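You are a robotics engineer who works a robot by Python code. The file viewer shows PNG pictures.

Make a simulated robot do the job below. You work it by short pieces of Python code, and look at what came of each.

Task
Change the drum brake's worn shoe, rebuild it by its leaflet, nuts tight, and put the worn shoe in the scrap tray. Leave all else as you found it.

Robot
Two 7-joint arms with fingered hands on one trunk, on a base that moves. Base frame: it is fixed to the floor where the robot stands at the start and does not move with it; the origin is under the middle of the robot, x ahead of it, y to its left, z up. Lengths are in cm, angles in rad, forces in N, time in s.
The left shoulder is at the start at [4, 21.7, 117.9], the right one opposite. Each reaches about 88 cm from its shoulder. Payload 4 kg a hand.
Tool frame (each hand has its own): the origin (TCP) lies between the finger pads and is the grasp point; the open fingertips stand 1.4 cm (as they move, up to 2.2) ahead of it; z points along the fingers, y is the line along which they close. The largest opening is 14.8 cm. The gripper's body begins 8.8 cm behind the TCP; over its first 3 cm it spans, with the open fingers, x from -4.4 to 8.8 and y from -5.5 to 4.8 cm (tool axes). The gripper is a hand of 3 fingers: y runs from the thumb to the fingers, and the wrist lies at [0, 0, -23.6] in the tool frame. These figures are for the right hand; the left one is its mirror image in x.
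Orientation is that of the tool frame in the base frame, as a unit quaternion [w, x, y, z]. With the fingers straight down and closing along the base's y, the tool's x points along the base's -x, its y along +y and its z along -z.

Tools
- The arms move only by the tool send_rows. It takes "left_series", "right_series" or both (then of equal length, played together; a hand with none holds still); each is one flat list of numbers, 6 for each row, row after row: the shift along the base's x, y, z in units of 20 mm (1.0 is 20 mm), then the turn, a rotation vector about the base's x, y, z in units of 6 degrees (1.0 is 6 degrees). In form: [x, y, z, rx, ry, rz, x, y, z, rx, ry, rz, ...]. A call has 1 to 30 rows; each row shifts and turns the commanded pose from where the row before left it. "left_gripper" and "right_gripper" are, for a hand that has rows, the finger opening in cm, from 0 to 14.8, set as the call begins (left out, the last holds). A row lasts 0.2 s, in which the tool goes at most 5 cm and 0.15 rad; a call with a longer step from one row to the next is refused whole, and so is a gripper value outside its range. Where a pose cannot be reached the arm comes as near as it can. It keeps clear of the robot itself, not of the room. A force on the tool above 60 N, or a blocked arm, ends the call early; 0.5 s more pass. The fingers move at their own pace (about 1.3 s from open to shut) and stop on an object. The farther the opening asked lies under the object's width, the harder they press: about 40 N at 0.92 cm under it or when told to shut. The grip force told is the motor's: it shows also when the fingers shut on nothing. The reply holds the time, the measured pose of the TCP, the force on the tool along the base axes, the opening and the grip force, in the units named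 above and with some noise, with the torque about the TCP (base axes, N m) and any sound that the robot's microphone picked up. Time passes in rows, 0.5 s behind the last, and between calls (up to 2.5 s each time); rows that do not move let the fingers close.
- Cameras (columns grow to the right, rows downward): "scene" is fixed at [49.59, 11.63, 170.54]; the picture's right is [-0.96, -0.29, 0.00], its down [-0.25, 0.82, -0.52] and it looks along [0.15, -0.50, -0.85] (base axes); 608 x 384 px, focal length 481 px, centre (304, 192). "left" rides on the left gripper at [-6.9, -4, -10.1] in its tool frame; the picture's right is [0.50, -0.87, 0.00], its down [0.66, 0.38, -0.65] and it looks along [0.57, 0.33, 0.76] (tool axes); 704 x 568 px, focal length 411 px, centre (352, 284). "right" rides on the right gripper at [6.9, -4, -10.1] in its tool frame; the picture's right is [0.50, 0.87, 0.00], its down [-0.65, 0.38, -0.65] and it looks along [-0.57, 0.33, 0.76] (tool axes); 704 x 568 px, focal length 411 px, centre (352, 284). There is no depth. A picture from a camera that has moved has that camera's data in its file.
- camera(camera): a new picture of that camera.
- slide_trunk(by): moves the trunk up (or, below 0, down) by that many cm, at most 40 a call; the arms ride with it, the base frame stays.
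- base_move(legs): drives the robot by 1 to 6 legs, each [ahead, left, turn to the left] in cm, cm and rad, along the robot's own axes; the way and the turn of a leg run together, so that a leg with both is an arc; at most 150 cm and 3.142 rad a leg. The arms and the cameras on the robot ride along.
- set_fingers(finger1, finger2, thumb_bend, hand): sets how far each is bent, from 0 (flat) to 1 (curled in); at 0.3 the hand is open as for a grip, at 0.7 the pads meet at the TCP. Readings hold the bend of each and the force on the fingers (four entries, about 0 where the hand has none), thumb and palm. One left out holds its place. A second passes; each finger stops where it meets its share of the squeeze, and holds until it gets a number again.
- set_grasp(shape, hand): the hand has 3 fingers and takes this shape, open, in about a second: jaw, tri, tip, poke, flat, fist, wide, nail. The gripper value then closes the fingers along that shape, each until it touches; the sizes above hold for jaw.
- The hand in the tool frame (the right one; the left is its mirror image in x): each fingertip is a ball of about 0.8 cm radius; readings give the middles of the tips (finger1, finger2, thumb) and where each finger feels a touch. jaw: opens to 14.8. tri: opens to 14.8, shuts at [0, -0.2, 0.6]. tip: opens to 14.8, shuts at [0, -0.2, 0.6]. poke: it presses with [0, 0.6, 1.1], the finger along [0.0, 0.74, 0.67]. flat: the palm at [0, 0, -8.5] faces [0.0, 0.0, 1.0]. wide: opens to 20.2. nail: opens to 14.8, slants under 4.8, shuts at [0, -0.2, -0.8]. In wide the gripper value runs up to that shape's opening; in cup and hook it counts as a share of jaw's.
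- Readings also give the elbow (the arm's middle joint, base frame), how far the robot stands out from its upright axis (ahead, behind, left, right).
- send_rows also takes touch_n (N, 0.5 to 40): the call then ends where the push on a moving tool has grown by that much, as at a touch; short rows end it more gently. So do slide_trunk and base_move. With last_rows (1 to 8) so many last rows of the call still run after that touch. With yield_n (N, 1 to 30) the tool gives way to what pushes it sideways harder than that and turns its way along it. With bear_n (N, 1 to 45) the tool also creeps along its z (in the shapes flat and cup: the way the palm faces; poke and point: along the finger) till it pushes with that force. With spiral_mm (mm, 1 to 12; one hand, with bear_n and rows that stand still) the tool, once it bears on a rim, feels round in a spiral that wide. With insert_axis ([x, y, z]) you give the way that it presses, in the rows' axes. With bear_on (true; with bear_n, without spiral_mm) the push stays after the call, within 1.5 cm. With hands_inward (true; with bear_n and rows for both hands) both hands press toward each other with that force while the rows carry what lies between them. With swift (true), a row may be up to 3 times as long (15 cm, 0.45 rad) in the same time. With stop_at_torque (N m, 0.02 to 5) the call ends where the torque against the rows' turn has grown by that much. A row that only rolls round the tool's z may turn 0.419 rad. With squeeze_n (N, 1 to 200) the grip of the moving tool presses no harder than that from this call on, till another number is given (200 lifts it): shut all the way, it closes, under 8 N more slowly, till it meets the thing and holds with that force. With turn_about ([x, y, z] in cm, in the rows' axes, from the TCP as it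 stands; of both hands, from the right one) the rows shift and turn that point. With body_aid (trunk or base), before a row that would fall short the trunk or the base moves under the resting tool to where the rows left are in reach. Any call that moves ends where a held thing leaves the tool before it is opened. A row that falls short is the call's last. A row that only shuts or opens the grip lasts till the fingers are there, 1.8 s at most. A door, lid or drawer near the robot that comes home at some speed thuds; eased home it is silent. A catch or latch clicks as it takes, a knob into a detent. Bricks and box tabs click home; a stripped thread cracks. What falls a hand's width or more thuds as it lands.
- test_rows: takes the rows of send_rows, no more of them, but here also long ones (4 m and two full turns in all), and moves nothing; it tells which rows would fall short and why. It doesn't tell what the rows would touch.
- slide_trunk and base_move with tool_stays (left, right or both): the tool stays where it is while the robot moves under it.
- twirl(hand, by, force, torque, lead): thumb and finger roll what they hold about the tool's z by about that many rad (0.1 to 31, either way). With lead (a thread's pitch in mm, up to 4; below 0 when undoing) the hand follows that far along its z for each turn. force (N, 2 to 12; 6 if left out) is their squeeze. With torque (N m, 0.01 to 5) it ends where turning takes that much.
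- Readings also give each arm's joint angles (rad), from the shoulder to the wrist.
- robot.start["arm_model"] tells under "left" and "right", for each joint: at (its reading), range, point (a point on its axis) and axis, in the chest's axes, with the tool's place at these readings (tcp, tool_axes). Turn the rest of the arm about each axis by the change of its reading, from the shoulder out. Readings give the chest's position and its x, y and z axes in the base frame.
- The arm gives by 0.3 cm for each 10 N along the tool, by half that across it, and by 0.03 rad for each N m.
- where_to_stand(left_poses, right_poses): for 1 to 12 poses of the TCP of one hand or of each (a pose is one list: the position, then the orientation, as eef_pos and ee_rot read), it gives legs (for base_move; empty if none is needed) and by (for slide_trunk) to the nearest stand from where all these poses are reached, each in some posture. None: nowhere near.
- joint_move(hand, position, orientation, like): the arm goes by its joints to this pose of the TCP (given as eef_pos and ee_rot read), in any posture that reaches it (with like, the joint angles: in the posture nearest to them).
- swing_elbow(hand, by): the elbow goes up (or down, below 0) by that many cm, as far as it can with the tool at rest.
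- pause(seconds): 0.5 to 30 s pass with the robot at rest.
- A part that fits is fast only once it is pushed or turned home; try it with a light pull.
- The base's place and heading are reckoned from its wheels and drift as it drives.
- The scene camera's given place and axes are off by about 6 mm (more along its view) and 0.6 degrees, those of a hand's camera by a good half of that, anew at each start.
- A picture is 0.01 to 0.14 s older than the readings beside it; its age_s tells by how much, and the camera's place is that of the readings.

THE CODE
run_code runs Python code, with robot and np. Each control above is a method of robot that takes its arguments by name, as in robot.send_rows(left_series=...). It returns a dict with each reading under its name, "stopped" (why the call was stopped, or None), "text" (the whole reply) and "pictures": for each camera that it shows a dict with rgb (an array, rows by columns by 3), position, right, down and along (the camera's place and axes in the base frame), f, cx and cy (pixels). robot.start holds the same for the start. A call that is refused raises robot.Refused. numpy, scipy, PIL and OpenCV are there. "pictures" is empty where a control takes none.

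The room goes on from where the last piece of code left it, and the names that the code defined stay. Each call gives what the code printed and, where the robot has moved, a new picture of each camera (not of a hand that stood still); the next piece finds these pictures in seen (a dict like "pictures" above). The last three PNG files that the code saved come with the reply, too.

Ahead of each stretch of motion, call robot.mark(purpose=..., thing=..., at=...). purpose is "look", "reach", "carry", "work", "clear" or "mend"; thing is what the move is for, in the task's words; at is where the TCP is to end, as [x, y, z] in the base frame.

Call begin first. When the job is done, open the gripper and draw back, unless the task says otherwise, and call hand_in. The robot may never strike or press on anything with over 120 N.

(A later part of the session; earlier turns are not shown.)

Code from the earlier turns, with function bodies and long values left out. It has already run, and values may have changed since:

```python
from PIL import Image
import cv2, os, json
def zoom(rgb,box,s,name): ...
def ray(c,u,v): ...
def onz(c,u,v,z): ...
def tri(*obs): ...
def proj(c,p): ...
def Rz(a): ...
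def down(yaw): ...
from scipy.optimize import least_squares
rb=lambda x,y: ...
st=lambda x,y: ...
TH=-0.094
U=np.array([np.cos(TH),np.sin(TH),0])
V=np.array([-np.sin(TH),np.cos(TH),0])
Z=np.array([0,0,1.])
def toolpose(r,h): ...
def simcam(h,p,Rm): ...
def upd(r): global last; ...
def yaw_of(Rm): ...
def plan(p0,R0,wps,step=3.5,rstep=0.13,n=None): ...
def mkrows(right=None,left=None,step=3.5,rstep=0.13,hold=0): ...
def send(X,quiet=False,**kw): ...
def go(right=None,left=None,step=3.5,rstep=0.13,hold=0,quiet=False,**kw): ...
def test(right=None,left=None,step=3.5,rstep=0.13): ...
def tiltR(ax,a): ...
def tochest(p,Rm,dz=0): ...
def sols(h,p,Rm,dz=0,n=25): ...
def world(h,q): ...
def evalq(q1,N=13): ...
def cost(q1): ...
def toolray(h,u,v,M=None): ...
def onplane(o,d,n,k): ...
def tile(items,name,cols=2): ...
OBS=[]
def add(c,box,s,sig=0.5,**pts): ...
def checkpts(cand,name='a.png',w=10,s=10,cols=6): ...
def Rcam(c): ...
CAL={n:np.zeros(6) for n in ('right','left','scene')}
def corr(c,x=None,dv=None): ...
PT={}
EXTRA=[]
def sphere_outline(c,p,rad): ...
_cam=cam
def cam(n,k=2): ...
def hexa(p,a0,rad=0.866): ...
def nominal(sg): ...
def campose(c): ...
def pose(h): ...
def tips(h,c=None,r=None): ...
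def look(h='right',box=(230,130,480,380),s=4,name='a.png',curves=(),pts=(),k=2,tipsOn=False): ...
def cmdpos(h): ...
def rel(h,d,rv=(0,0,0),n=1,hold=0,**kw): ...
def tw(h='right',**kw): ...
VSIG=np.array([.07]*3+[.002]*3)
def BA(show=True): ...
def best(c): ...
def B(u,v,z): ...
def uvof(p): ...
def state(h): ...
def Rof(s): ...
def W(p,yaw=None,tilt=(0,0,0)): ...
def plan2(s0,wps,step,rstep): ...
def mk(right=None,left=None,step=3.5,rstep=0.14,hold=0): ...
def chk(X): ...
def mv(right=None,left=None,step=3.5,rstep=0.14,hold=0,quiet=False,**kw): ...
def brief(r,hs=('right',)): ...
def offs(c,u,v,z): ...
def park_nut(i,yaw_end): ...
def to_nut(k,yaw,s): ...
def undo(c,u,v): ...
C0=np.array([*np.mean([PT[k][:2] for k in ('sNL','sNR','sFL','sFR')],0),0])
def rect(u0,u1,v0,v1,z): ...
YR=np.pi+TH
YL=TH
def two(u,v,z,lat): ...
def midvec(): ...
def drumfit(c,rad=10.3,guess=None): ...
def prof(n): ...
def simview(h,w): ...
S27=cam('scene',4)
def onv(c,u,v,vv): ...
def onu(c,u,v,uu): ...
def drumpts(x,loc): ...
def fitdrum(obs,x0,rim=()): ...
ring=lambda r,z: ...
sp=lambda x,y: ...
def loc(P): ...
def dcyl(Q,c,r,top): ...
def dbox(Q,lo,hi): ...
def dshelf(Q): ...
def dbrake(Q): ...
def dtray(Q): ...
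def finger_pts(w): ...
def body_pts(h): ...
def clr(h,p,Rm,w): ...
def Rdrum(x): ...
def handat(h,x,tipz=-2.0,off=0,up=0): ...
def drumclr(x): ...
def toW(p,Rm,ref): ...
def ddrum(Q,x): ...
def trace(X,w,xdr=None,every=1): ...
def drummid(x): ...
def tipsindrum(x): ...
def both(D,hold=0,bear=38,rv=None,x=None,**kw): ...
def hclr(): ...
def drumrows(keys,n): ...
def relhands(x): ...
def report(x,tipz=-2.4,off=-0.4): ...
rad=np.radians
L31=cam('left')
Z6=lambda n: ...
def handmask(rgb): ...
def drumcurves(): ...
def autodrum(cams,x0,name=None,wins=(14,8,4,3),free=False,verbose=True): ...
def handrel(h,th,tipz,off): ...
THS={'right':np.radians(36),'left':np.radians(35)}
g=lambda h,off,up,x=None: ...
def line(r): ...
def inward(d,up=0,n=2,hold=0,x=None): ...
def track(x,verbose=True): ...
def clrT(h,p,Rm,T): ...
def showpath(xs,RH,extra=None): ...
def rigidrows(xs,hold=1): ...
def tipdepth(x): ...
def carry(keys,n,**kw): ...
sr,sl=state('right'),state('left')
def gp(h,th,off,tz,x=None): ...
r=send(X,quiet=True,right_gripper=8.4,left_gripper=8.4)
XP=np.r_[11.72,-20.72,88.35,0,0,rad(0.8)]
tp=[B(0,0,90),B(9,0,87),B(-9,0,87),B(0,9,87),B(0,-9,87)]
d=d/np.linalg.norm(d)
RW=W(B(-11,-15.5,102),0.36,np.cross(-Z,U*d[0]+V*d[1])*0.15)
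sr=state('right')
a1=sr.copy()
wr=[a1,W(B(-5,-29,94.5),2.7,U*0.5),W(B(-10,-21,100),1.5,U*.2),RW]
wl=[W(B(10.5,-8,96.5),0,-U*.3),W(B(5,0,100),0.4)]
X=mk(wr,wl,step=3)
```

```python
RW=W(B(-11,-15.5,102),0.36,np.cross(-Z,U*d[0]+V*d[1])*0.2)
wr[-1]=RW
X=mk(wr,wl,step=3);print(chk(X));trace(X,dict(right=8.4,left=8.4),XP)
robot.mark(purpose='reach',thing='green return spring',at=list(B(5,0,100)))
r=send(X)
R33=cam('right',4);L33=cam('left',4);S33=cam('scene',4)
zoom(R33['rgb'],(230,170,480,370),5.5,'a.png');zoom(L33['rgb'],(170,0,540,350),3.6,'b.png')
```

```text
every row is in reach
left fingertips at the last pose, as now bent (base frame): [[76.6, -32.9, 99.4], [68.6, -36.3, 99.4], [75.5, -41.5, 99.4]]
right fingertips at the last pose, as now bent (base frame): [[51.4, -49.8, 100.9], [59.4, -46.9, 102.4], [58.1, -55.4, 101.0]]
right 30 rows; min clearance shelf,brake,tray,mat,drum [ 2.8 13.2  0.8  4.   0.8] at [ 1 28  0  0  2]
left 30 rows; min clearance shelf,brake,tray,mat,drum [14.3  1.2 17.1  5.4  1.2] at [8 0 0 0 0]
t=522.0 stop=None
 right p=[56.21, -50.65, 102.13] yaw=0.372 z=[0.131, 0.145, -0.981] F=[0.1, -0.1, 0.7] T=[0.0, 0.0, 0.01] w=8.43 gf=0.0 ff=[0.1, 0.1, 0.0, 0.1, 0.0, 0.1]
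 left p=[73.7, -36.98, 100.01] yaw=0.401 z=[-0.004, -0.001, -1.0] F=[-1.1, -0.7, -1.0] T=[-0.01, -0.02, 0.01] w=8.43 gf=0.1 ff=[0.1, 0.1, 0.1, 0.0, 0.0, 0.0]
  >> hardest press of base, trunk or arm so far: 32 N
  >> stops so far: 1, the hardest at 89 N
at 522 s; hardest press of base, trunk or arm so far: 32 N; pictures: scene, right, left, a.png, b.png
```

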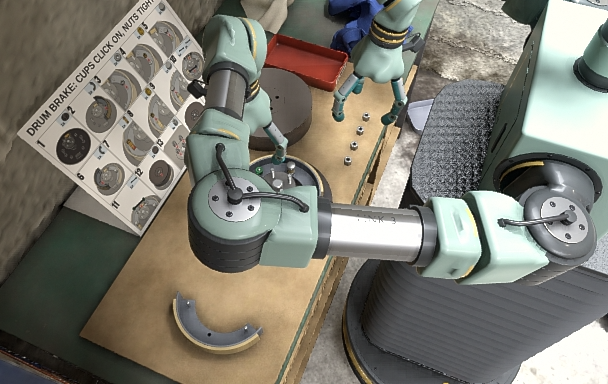

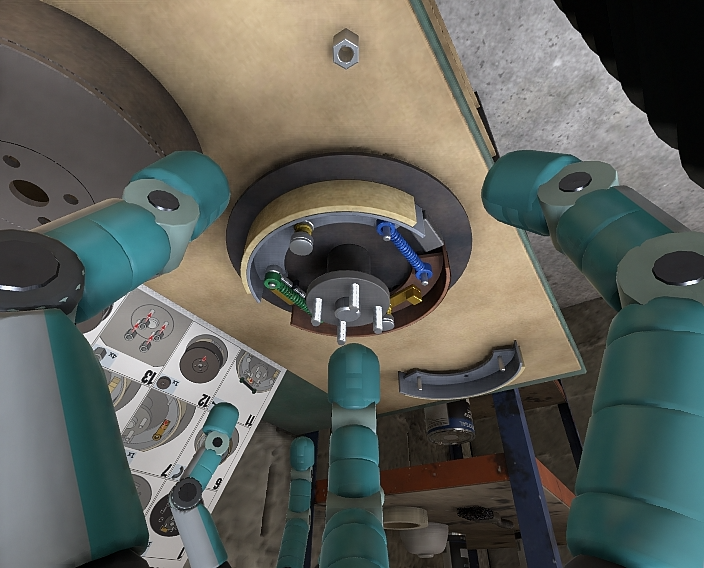

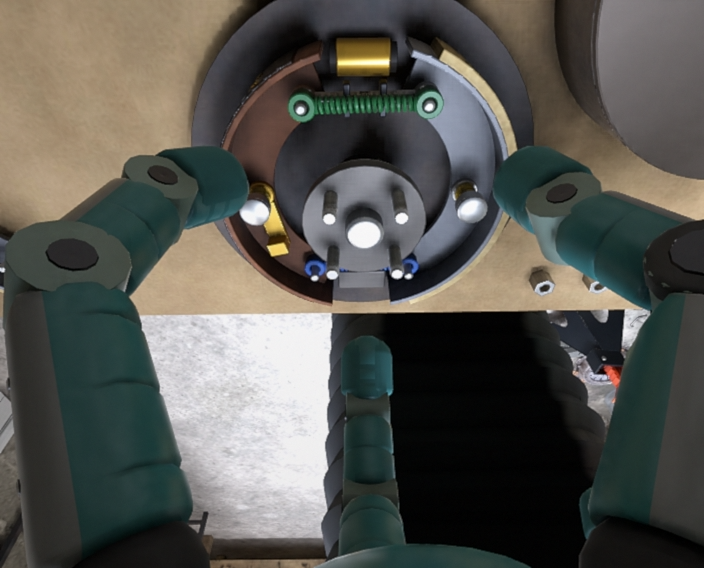

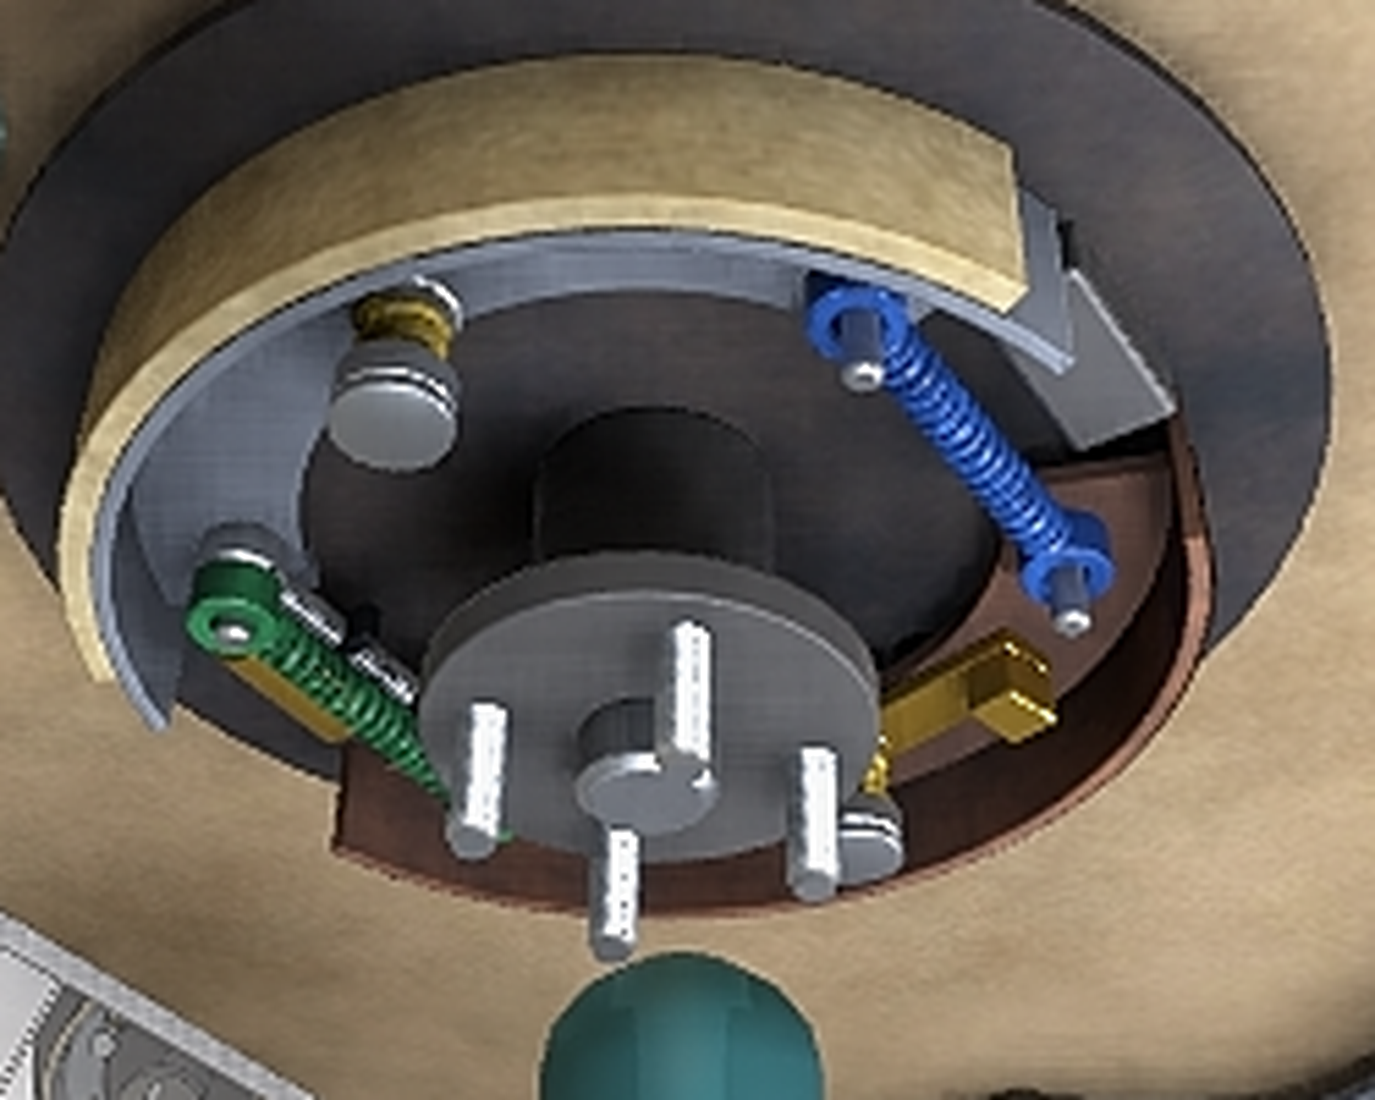

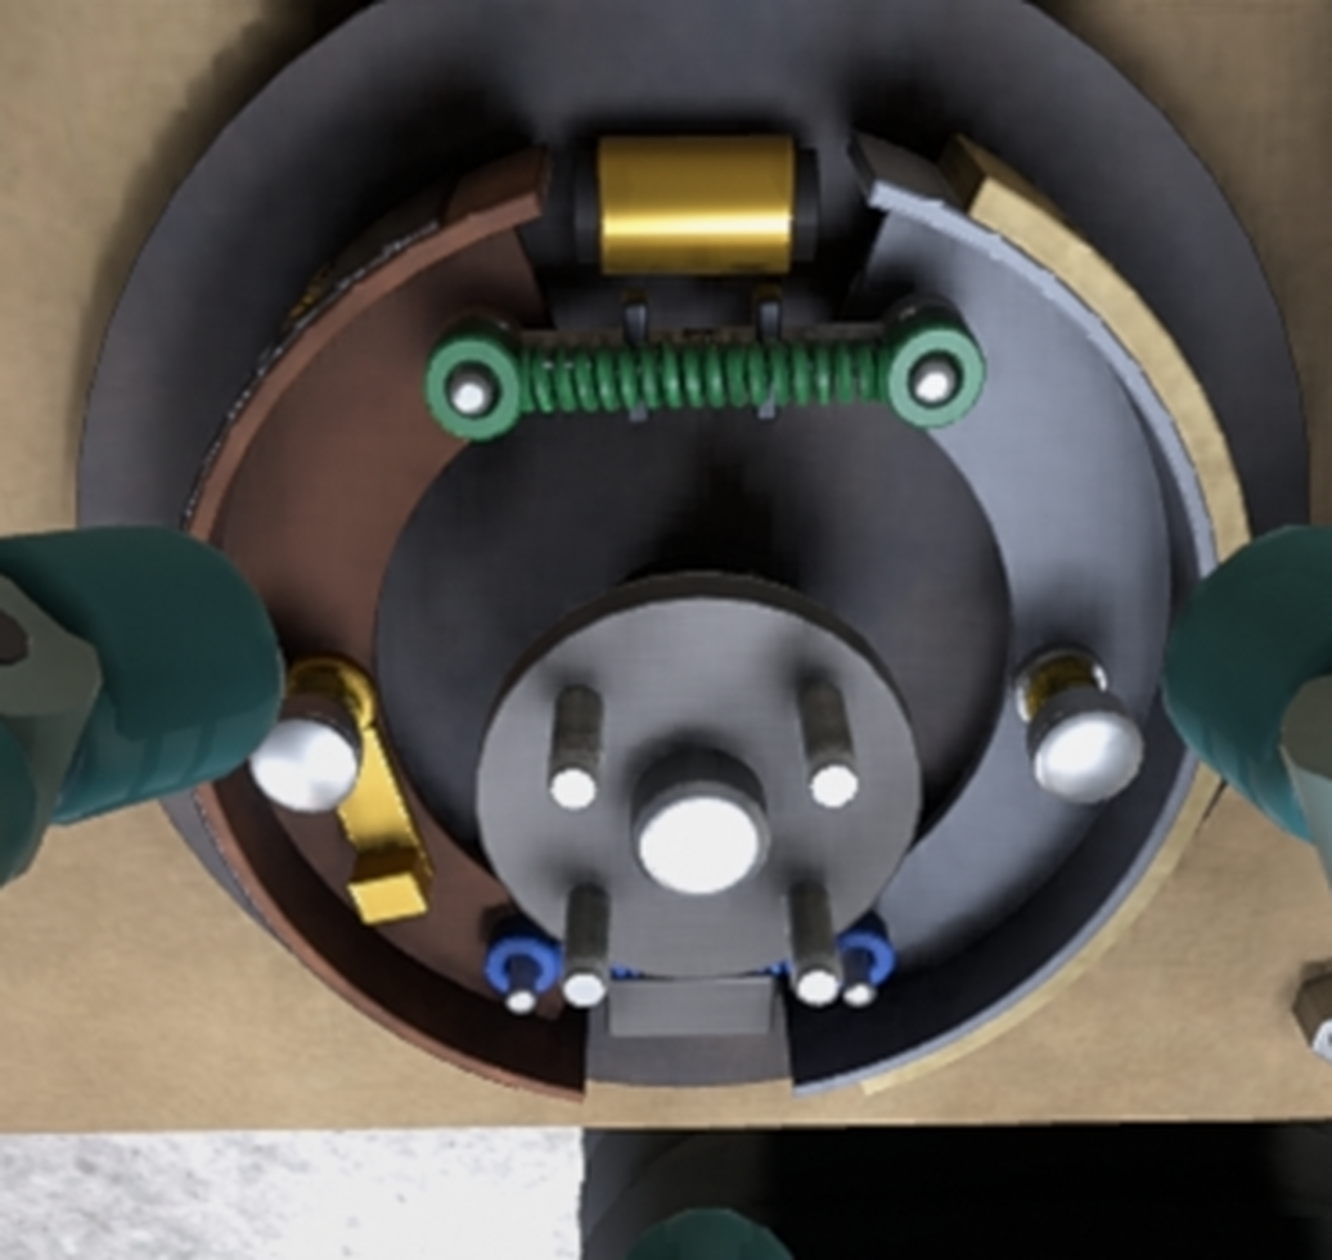

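```python
for o in OBS:
    if o[0]['name']!='scene': o[0]['old']=True
add(R33,(230,170),5.5,0.5,sNR=(686,763),sFR=(470,838),sFL=(614,943),sNL=(815,882),hub=(645,793),cupR=(392,425),cupL=(851,848),pFR=(232,633),gR=(232,620),pNR=(865,375),bR=(858,318),pNL=(1073,621),bL=(1068,570),shRN=(1069,368),shRF=(165,722),shLN=(1178,415),shLF=(336,848),knob=(1013,716))
add(L33,(170,0),3.6,0.5,sFL=(573,787),sFR=(833,785),sNL=(585,989),sNR=(818,987),hub=(697,845),cupL=(305,765),cupR=(1088,756),pFL=(469,394),pFR=(932,383),gL=(474,388),gR=(936,376),pNL=(520,1000),pNR=(858,994),bL=(523,968),bR=(857,960),shRN=(795,1091),shRF=(873,193),shLN=(585,1096),shLF=(543,203),knob=(387,897))
add(L31,(0,0),1.8,0.6,sFL=(711,591),sNL=(749,627),sNR=(834,569),hub=(754,553),cupL=(582,604),pFL=(564,467))
add(S27,(210,90),7,0.6,sFL=(380,660),sNL=(502,706),sNR=(556,601),hub=(473,654),cupL=(377,886),pFL=(246,738),pNL=(615,880),pNR=(705,692))
def BA(show=True):
    names=sorted({o[1] for o in OBS});views=[]
    for o in OBS:
        if not any(o[0] is v for v in views): views.append(o[0])
    for k in names:
        if k not in PT:
            ob=[(corr(o[0]),o[2],o[3]) for o in OBS if o[1]==k]
            PT[k]=tri(*ob)[0] if len(ob)>1 else onz(*ob[0],88.3)
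    nv=len(views);idx=[[i for i,o in enumerate(OBS) if o[0] is v] for v in views];K=24
    x0=np.r_[CAL['right'],CAL['left'],CAL['scene'],np.zeros(6),np.zeros(6*nv),np.concatenate([PT[k] for k in names])]
    pi=np.array([names.index(o[1]) for o in OBS]);uv=np.array([o[2:4] for o in OBS]);sg=np.array([o[4] for o in OBS])
    def vcam(x,j):
        v=views[j];cal=dict(right=x[:6],left=x[6:12],scene=x[12:18])
        c=corr(v,cal[v['name']],x[K+6*j:K+6+6*j] if v['name']!='scene' else None)
        for fl,d in (('pre',x[18:21]),('old',x[21:24])):
            if v.get(fl):
                Q=Rz(d[2]);c['position']=Q@(c['position']-[22,-38,0])+[22+d[0],-38+d[1],0]
                for k in ('right','down','along'): c[k]=Q@c[k]
        return c
    def f(x,det=False):
        Pp=x[K+6*nv:].reshape(-1,3);res=np.zeros((len(OBS),2))
        for j in range(nv): res[idx[j]]=proj(vcam(x,j),Pp[pi[idx[j]]])-uv[idx[j]]
        if det: return res
        pr=np.r_[x[:3]/.3,x[3:6]/.006,x[6:9]/.3,x[9:12]/.006,x[12:15]/.8,x[15:18]/.012,x[18:20]/1.0,x[20]/.01,x[21:23]/.3,x[23]/.003,(x[K:K+6*nv].reshape(-1,6)/VSIG).ravel()]
        Pd=dict(zip(names,Pp));ex=[e(Pd) for e in EXTRA]
        return np.r_[(res/sg[:,None]).ravel(),pr,np.concatenate([np.atleast_1d(a) for a in ex]) if ex else [],(x[K+6*nv:]-x0[K+6*nv:])/50]
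    s=least_squares(f,x0,x_scale='jac',max_nfev=15);x=s.x
    CAL.update(right=x[:6],left=x[6:12],scene=x[12:18]);PT.update(zip(names,x[K+6*nv:].reshape(-1,3)))
    for j,v in enumerate(views): v['best']={k:vcam(x,j)[k] for k in ('position','right','down','along')}
    sd=np.sqrt(np.diag(np.linalg.inv(s.jac.T@s.jac)))
    if show:
        res=f(x,True);print('cost',round(s.cost,1),'n',len(OBS),'drift',x[18:21],x[21:24])
        for i,n in enumerate(('right','left','scene')): print(n,x[6*i:6*i+3],np.degrees(x[6*i+3:6*i+6]),'sd',sd[6*i:6*i+3],np.degrees(sd[6*i+3:6*i+6]))
        for j,k in enumerate(names): 
            if show==True or k in show: print(k,uvof(PT[k]),sd[K+6*nv+3*j:K+3+6*nv+3*j])
        for o,e in zip(OBS,res):
            if np.linalg.norm(e)>2.5*o[4]: print('  big',o[0]['name'],o[0]['position'],o[1],e)
def best(c):
    if 'best' in c: d=dict(c);d.update(c['best']);return d
    return corr(c)
EXTRA=[lambda P:(P['hub'][2]-91.0)/0.07,lambda P:(P['gL'][2]-P['gR'][2])/0.03]
BA(['sNL','sNR','sFL','sFR','hub','cupL','cupR','pFL','pFR','pNL','pNR','gL','gR','bL','bR','shRN','shRF','shLN','shLF','knob'])
```

```text
cost 255.4 n 157 drift [ 0.23 -0.49 -0.  ] [ 0.05 -0.09  0.  ]
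right [-0.05 -0.33  0.26] [ 0.06 -0.13  0.11] sd [0.04 0.06 0.07] [0.11 0.1  0.13]
left [-0.46  0.12  0.12] [ 0.62 -0.16 -0.13] sd [0.1 0.1 0.1] [0.19 0.19 0.17]
scene [ 0.52 -0.81  0.94] [0.02 0.33 0.64] sd [0.52 0.45 0.47] [0.27 0.32 0.21]
bL [-5.62  3.49 86.72] [0.08 0.09 0.08]
bR [-5.64 -3.21 86.67] [0.08 0.08 0.08]
cupL [ 0.21  6.46 88.46] [0.08 0.09 0.08]
cupR [-0.01 -6.54 88.47] [0.08 0.07 0.07]
gL [ 5.86  3.11 87.52] [0.08 0.08 0.09]
gR [ 5.83 -3.63 87.52] [0.08 0.07 0.08]
hub [ 0.08 -0.03 90.97] [0.07 0.07 0.06]
knob [-3.36  5.8  87.35] [0.08 0.09 0.08]
pFL [ 5.83  3.16 87.7 ] [0.09 0.08 0.1 ]
pFR [ 5.81 -3.55 87.75] [0.08 0.07 0.08]
pNL [-5.6   3.48 87.76] [0.08 0.09 0.08]
pNR [-5.65 -3.12 87.73] [0.08 0.08 0.08]
sFL [ 1.9   1.73 92.22] [0.08 0.08 0.06]
sFR [ 1.85 -1.91 92.2 ] [0.07 0.07 0.06]
sNL [-1.73  1.8  92.22] [0.07 0.08 0.06]
sNR [-1.79 -1.85 92.22] [0.07 0.07 0.06]
shLF [ 8.35  1.88 88.08] [0.08 0.08 0.09]
shLN [-8.77  2.09 86.54] [0.08 0.09 0.08]
shRF [ 8.31 -2.51 87.91] [0.08 0.08 0.09]
shRN [-8.12 -1.91 87.89] [0.08 0.09 0.08]
  big right [ 49.97 -58.22 110.33] shRN [-1.57 -0.97]
  big right [ 49.97 -58.22 110.33] shLN [5.42 3.9 ]
  big left [ 81.44 -37.89 110.08] shRN [-1.2   1.33]
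  big left [ 81.44 -37.89 110.08] shLN [ 3.97 -4.78]
at 522 s; hardest press of base, trunk or arm so far: 32 N; pictures: none, as the robot has not moved
```

```python
OBS=[o for o in OBS if o[1]!='shLN']
BA(['sNL','sNR','sFL','sFR','hub','cupL','cupR','pFL','pFR','pNL','pNR','gL','gR','bL','bR','shRN','shRF','shLF','knob'])
def orthoB(c,u0,u1,v0,v1,z,s,name=None,grid=1,curves=()):
    H=int((u1-u0)*s);Wd=int((v1-v0)*s)
    us=u1-(np.arange(H)+.5)/s;vs=v1-(np.arange(Wd)+.5)/s;A,Bv=np.meshgrid(us,vs,indexing='ij')
    uv=proj(c,C0+A[...,None]*U+Bv[...,None]*V+Z*z).astype(np.float32)
    im=np.ascontiguousarray(cv2.remap(((np.asarray(c['rgb'])/255.)**0.75*255).astype(np.uint8),uv[...,0]-.5,uv[...,1]-.5,cv2.INTER_CUBIC))
    for a_ in np.arange(np.ceil(u0/grid)*grid,u1,grid):
        r_=int((u1-a_)*s);cv2.putText(im,'%g'%a_,(2,r_+4),0,0.45,(255,255,0),1)
        for b_ in np.arange(np.ceil(v0/grid)*grid,v1,grid): cv2.circle(im,(int((v1-b_)*s),r_),1,(0,255,255),-1)
    for b_ in np.arange(np.ceil(v0/grid)*grid,v1,grid): cv2.putText(im,'%g'%b_,(int((v1-b_)*s)-8,14),0,0.45,(255,255,0),1)
    for cv_ in curves:
        q=loc(cv_);cv2.polylines(im,[np.round(np.stack([(v1-q[:,1])*s,(u1-q[:,0])*s],1)*16).astype(np.int32)],False,(255,0,0),1,cv2.LINE_AA,4)
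    if name: Image.fromarray(im).save(name)
    return im
cl,cr=best(L33),best(R33)
orthoB(cl,-11,11,-11,11,87.9,52,'a.png')
Lp=lambda x,y:(cl,x/3.6+170,y/3.6);Rp=lambda x,y:(cr,x/5.5+230,y/5.5+170)
def vert(c,u,v,pt):
    # height of the pixel on the vertical through pt
    o,d=ray(c,u,v);t=((pt[:2]-o[:2])@d[:2])/(d[:2]@d[:2]);return (o+d*t)[2]
print('lining top/bottom',[ (uvof(onz(*Rp(1027,291),87.9)),vert(*Rp(1012,147),onz(*Rp(1027,291),87.9)))])
print('web corner L near',tri(Rp(1036,470),Lp(557,1015)))
zoom(R33['rgb'],(255,255,325,320),14,'b.png');zoom(L33['rgb'],(275,25,455,135),7.5,'c.png')
```

```text
cost 52.6 n 155 drift [ 0.03 -0.57 -0.  ] [-0.   -0.09  0.  ]
right [-0.03 -0.34  0.22] [-0.06 -0.19 -0.1 ] sd [0.04 0.06 0.07] [0.11 0.1  0.13]
left [-0.36 -0.08 -0.02] [ 0.02 -0.34 -0.23] sd [0.1 0.1 0.1] [0.19 0.19 0.17]
scene [ 0.6  -0.7   0.66] [0.09 0.32 0.58] sd [0.52 0.46 0.47] [0.27 0.32 0.21]
bL [-5.71  3.48 86.79] [0.08 0.09 0.08]
bR [-5.71 -3.25 86.76] [0.08 0.08 0.08]
cupL [ 0.14  6.5  88.49] [0.08 0.09 0.08]
cupR [-0.06 -6.57 88.54] [0.08 0.07 0.07]
gL [ 5.84  3.12 87.59] [0.08 0.08 0.09]
gR [ 5.81 -3.64 87.59] [0.08 0.07 0.08]
hub [ 0.03 -0.04 91.  ] [0.07 0.07 0.06]
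knob [-3.45  5.82 87.4 ] [0.09 0.09 0.08]
pFL [ 5.79  3.17 87.68] [0.09 0.08 0.1 ]
pFR [ 5.79 -3.56 87.82] [0.08 0.07 0.08]
pNL [-5.7   3.47 87.82] [0.08 0.09 0.08]
pNR [-5.73 -3.16 87.82] [0.08 0.08 0.08]
sFL [ 1.85  1.72 92.24] [0.08 0.08 0.06]
sFR [ 1.81 -1.93 92.22] [0.07 0.07 0.06]
sNL [-1.79  1.79 92.24] [0.07 0.08 0.06]
sNR [-1.85 -1.87 92.24] [0.07 0.07 0.06]
shLF [ 8.33  1.88 88.13] [0.08 0.08 0.09]
shRF [ 8.3  -2.51 87.99] [0.08 0.08 0.09]
shRN [-8.21 -1.96 87.98] [0.08 0.09 0.08]
lining top/bottom [(array([-8.37, -3.45, 87.9 ]), np.float64(84.99657151908212))]
web corner L near (array([ 62.41, -33.51,  86.5 ]), array([0.81, 0.81]))
at 522 s; hardest press of base, trunk or arm so far: 32 N; pictures: a.png, b.png, c.png
```

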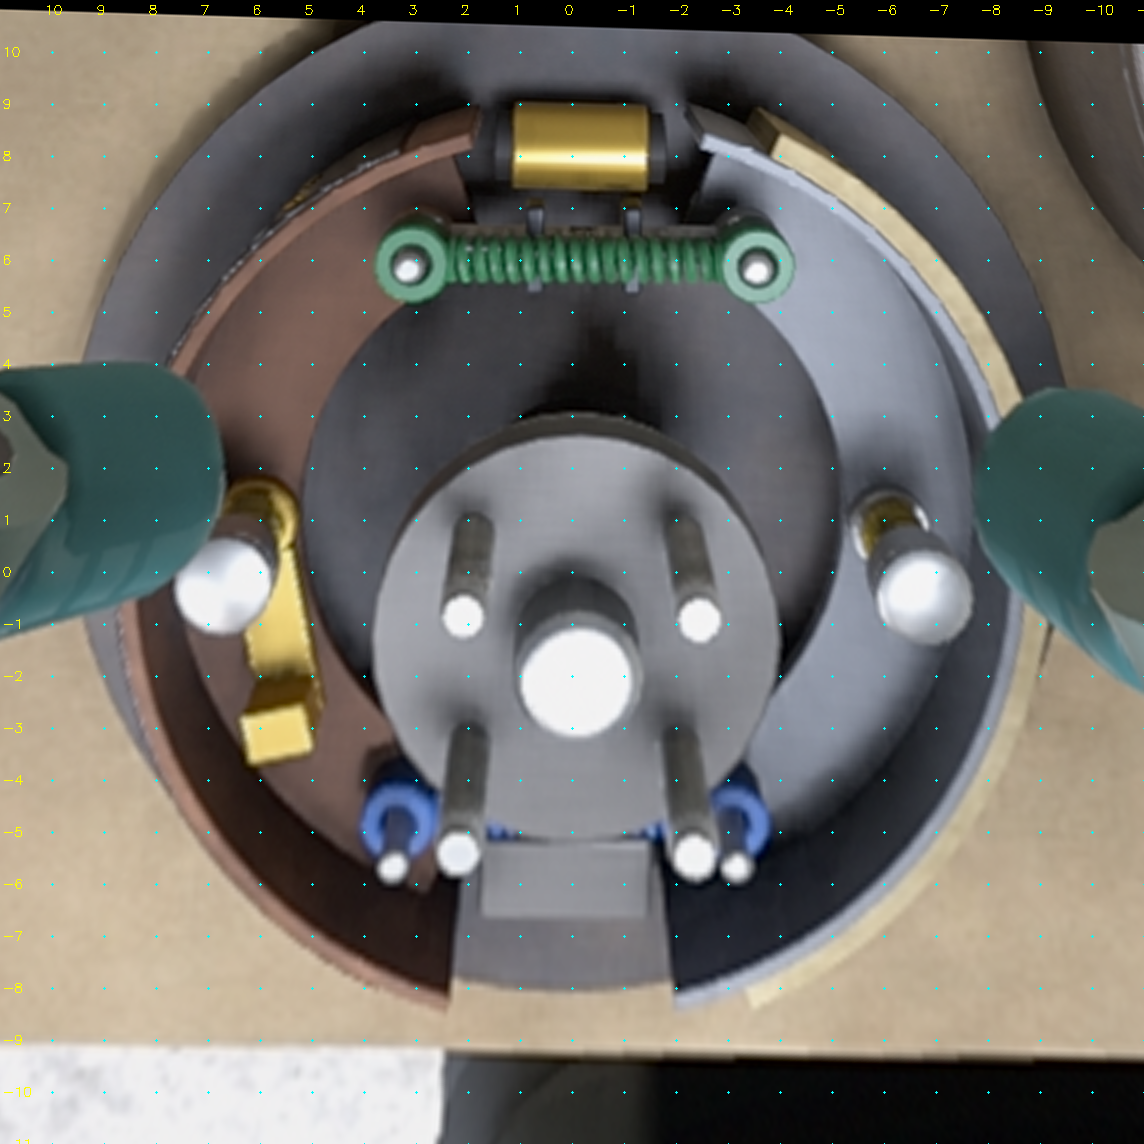

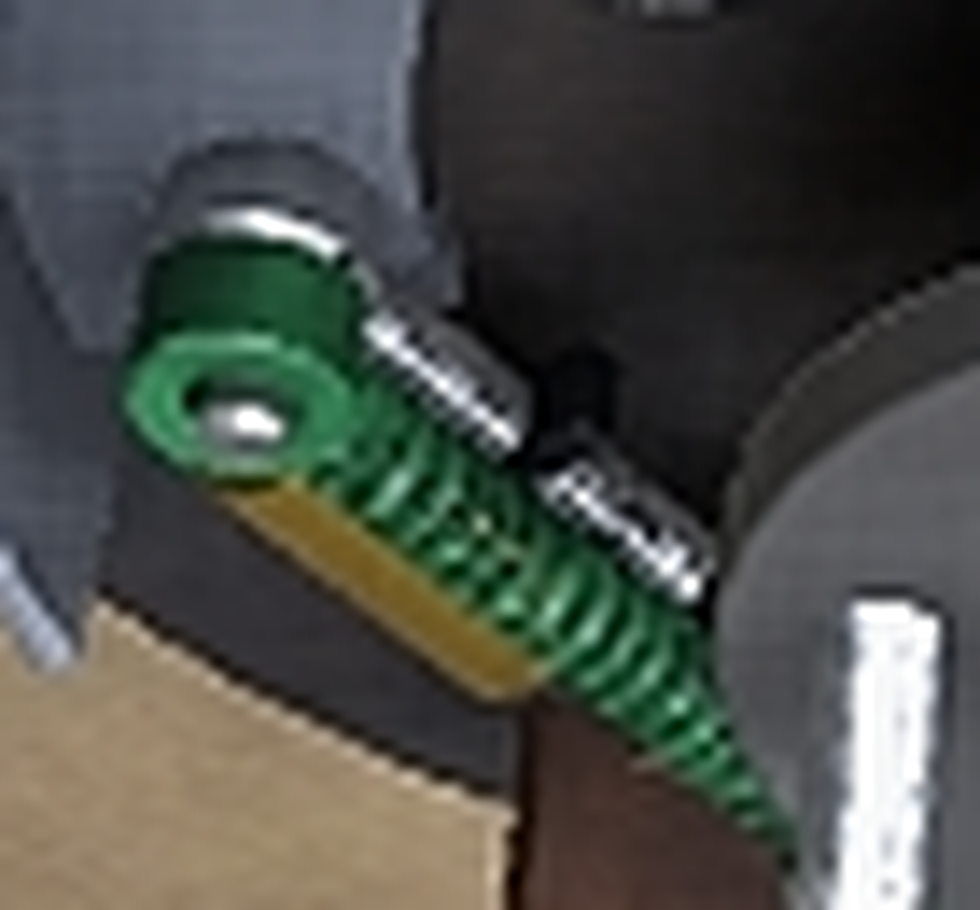

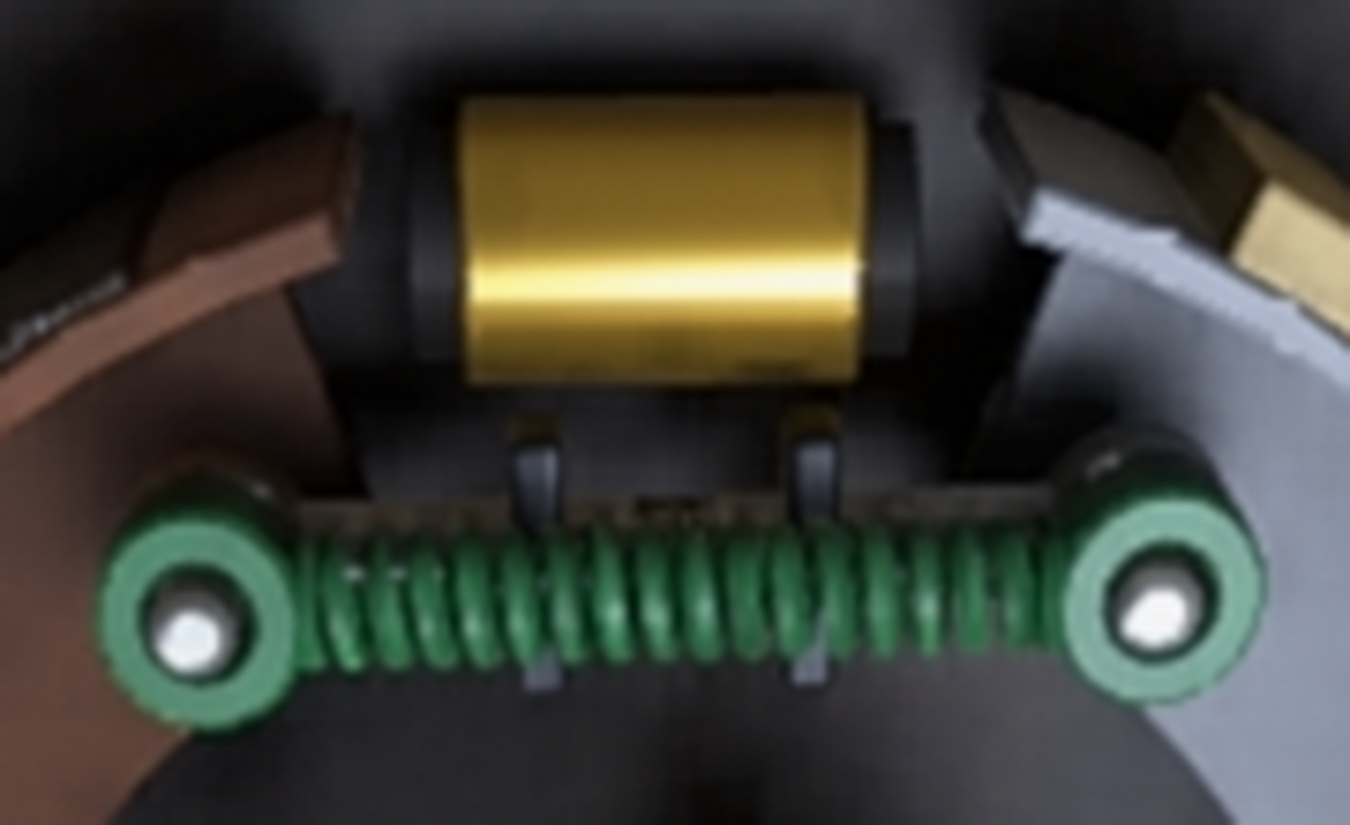

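```python
import inspect
Rn=cam('right',4);Ln=cam('left',4);Sn=cam('scene',4)
Image.fromarray(np.asarray(Rn['rgb']).astype(np.uint8)).resize((1408,1136),Image.LANCZOS).save('a.png')
Image.fromarray(np.asarray(Ln['rgb']).astype(np.uint8)).resize((1408,1136),Image.LANCZOS).save('b.png')
Image.fromarray(np.asarray(Sn['rgb']).astype(np.uint8)).resize((1520,960),Image.LANCZOS).save('c.png')
print(state('left'),state('right'))
```

```text
[ 73.61 -36.87 100.     0.4   -0.     0.     0.  ] [ 56.21 -50.78 102.01   0.36   0.15  -0.13   0.  ]
at 522 s; hardest press of base, trunk or arm so far: 32 N; pictures: scene, a.png, b.png, c.png
```

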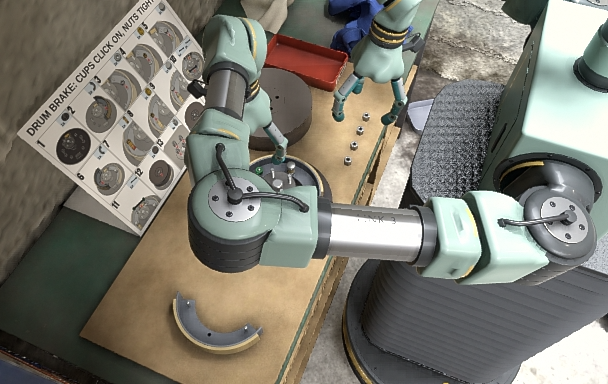

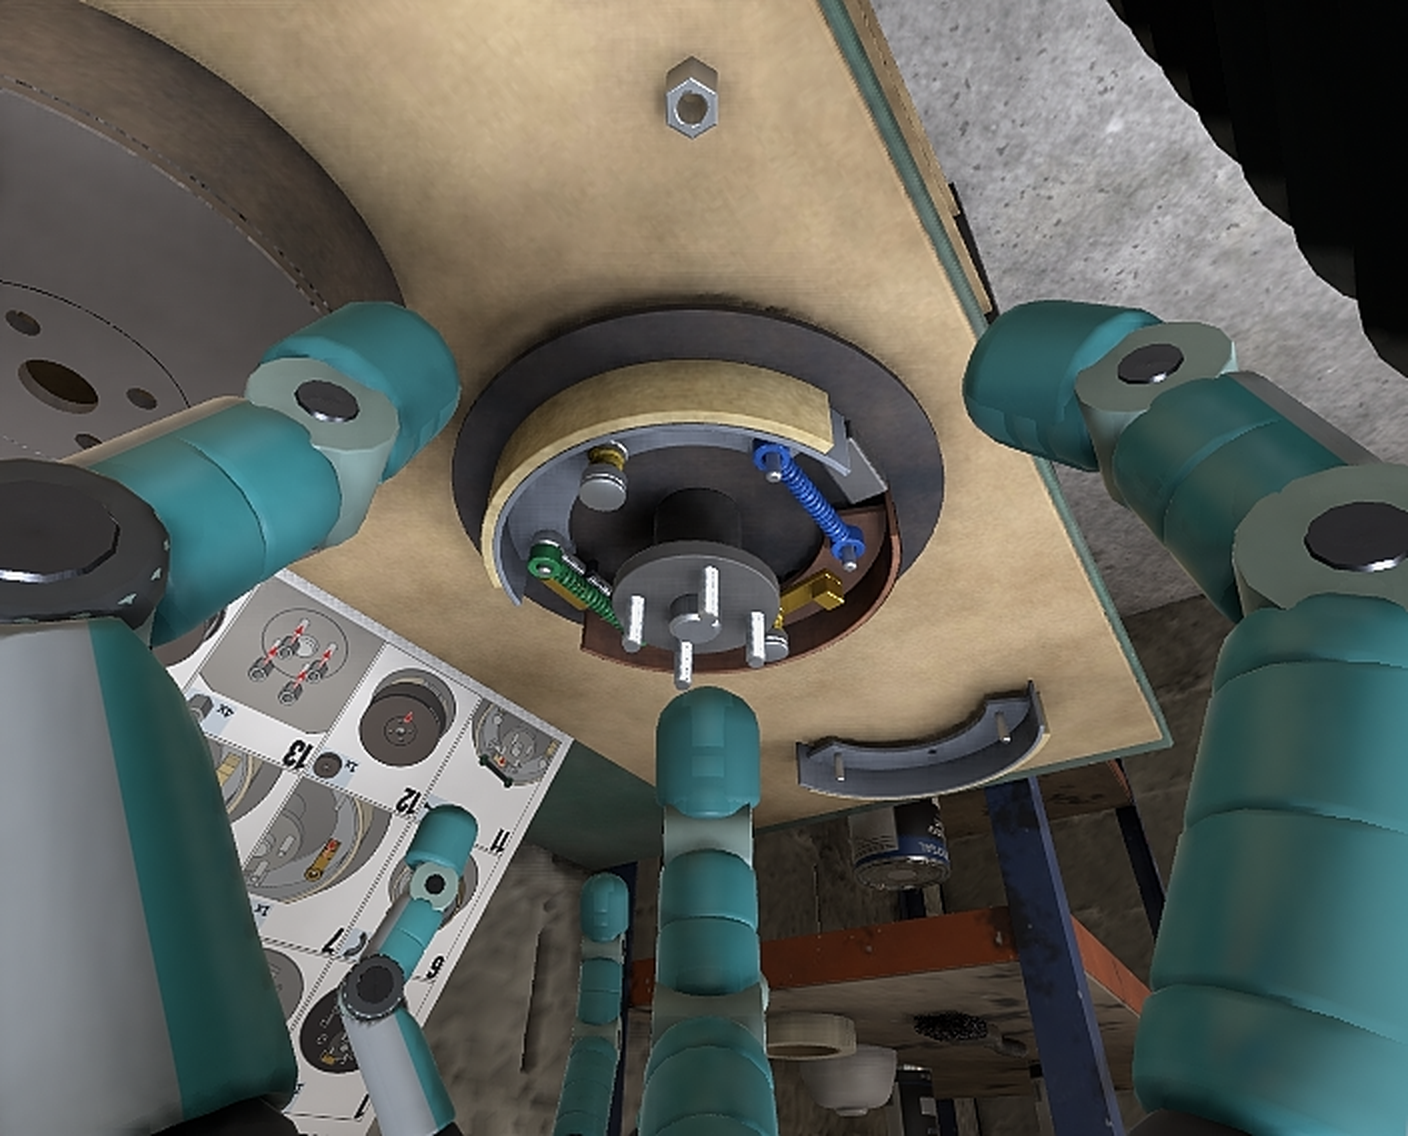

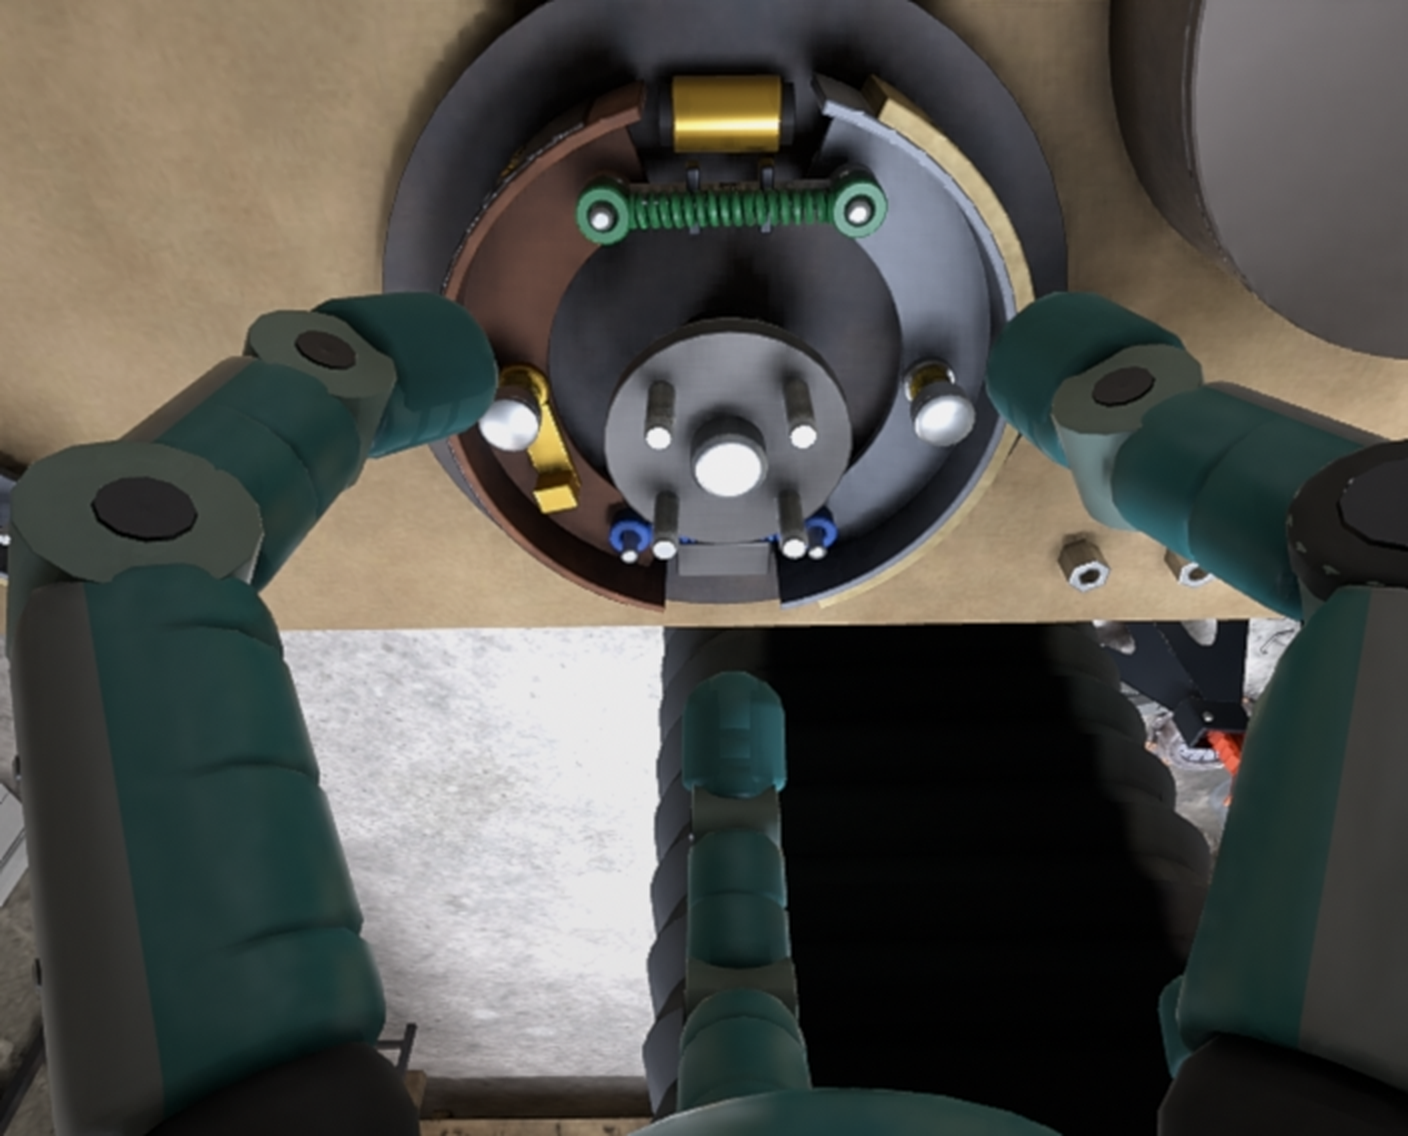

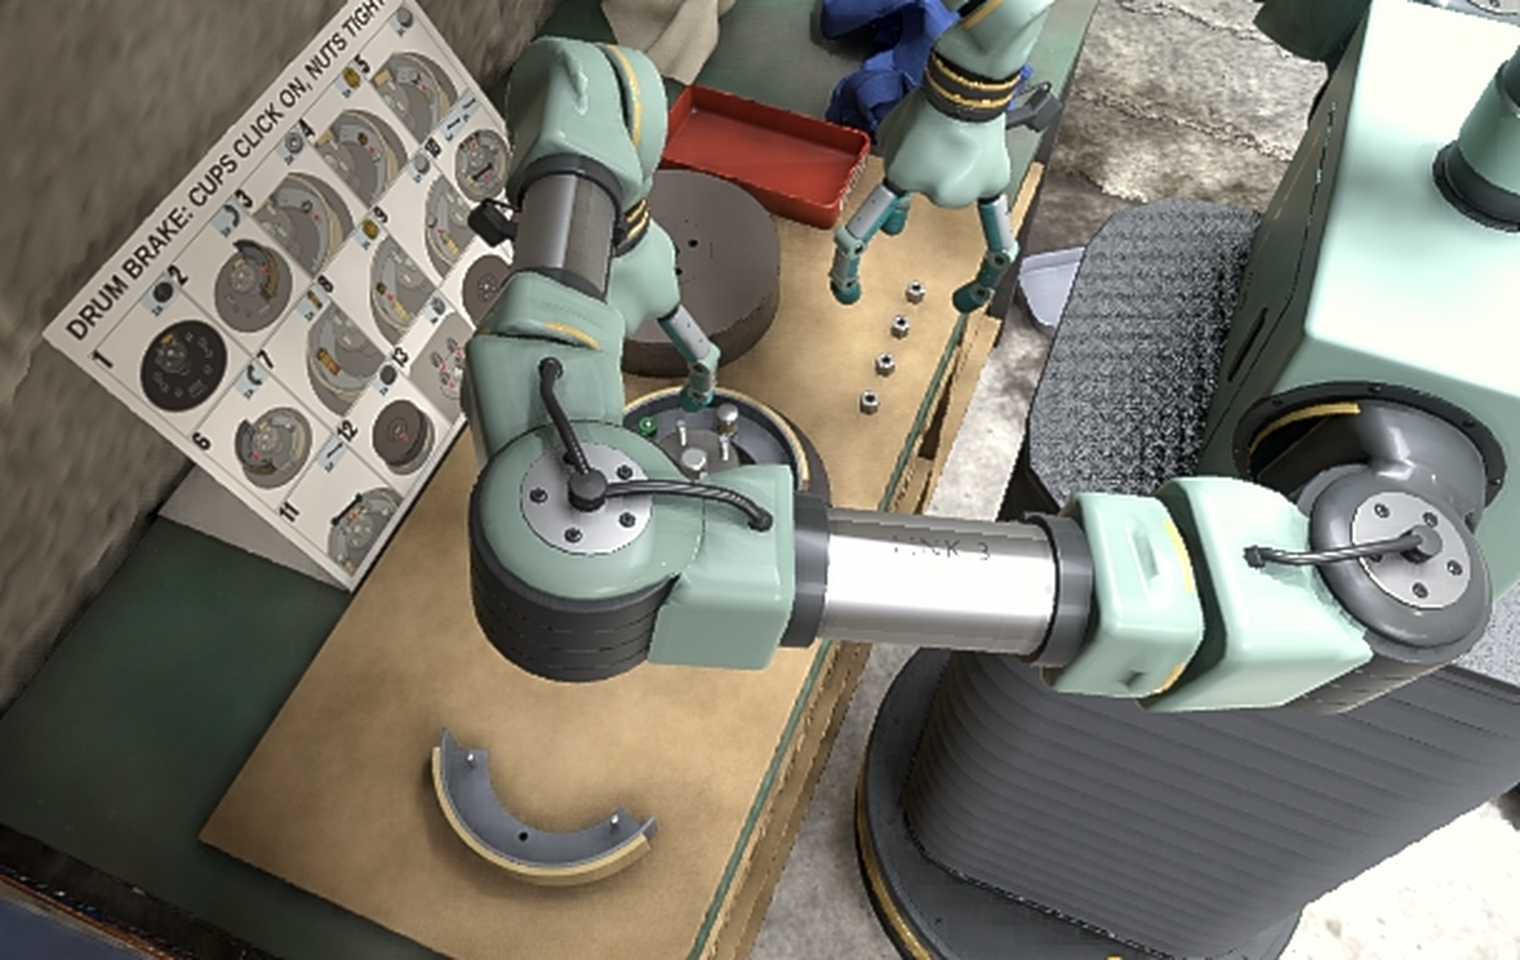

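```python
Ln=cam('left',8);Rn=cam('right',8)
zoom(Ln['rgb'],(270,25,460,140),7,'a.png')
zoom(Rn['rgb'],(235,195,455,350),6,'b.png')
orthoB(corr(Ln),3,10,-6,6,87.2,110,'c.png')
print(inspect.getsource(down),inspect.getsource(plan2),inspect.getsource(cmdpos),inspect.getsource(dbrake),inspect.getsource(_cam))
```

```text
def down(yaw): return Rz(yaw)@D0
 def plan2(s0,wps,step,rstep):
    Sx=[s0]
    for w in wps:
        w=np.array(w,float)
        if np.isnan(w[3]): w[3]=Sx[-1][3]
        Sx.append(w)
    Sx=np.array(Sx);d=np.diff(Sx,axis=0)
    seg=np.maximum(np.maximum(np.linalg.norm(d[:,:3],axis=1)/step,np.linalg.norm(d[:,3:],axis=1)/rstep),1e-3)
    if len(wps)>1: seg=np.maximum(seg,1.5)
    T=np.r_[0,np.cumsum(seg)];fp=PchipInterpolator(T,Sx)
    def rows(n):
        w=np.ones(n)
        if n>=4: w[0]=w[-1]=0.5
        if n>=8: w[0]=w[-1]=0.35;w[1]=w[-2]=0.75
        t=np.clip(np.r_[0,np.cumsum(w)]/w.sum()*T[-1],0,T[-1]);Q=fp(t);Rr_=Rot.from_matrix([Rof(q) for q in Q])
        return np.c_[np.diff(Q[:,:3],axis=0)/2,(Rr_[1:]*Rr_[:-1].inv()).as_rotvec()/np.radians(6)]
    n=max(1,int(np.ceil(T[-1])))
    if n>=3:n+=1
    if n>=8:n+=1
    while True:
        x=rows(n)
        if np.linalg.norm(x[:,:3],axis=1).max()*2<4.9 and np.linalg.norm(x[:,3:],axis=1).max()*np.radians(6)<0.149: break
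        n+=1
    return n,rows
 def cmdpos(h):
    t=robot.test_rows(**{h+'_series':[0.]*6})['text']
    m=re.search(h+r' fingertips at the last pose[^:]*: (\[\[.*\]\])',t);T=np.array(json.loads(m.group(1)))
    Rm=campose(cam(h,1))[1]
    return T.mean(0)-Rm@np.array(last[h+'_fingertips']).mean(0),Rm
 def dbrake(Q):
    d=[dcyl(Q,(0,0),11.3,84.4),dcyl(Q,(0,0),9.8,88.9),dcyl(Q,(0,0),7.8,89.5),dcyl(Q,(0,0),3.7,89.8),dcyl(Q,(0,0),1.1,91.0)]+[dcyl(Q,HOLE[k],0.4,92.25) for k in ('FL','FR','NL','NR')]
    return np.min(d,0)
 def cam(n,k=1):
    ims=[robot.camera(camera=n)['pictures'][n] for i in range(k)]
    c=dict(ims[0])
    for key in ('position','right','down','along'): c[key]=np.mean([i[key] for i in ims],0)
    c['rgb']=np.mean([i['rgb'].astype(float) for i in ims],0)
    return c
at 522 s; hardest press of base, trunk or arm so far: 32 N; pictures: a.png, b.png, c.png
```

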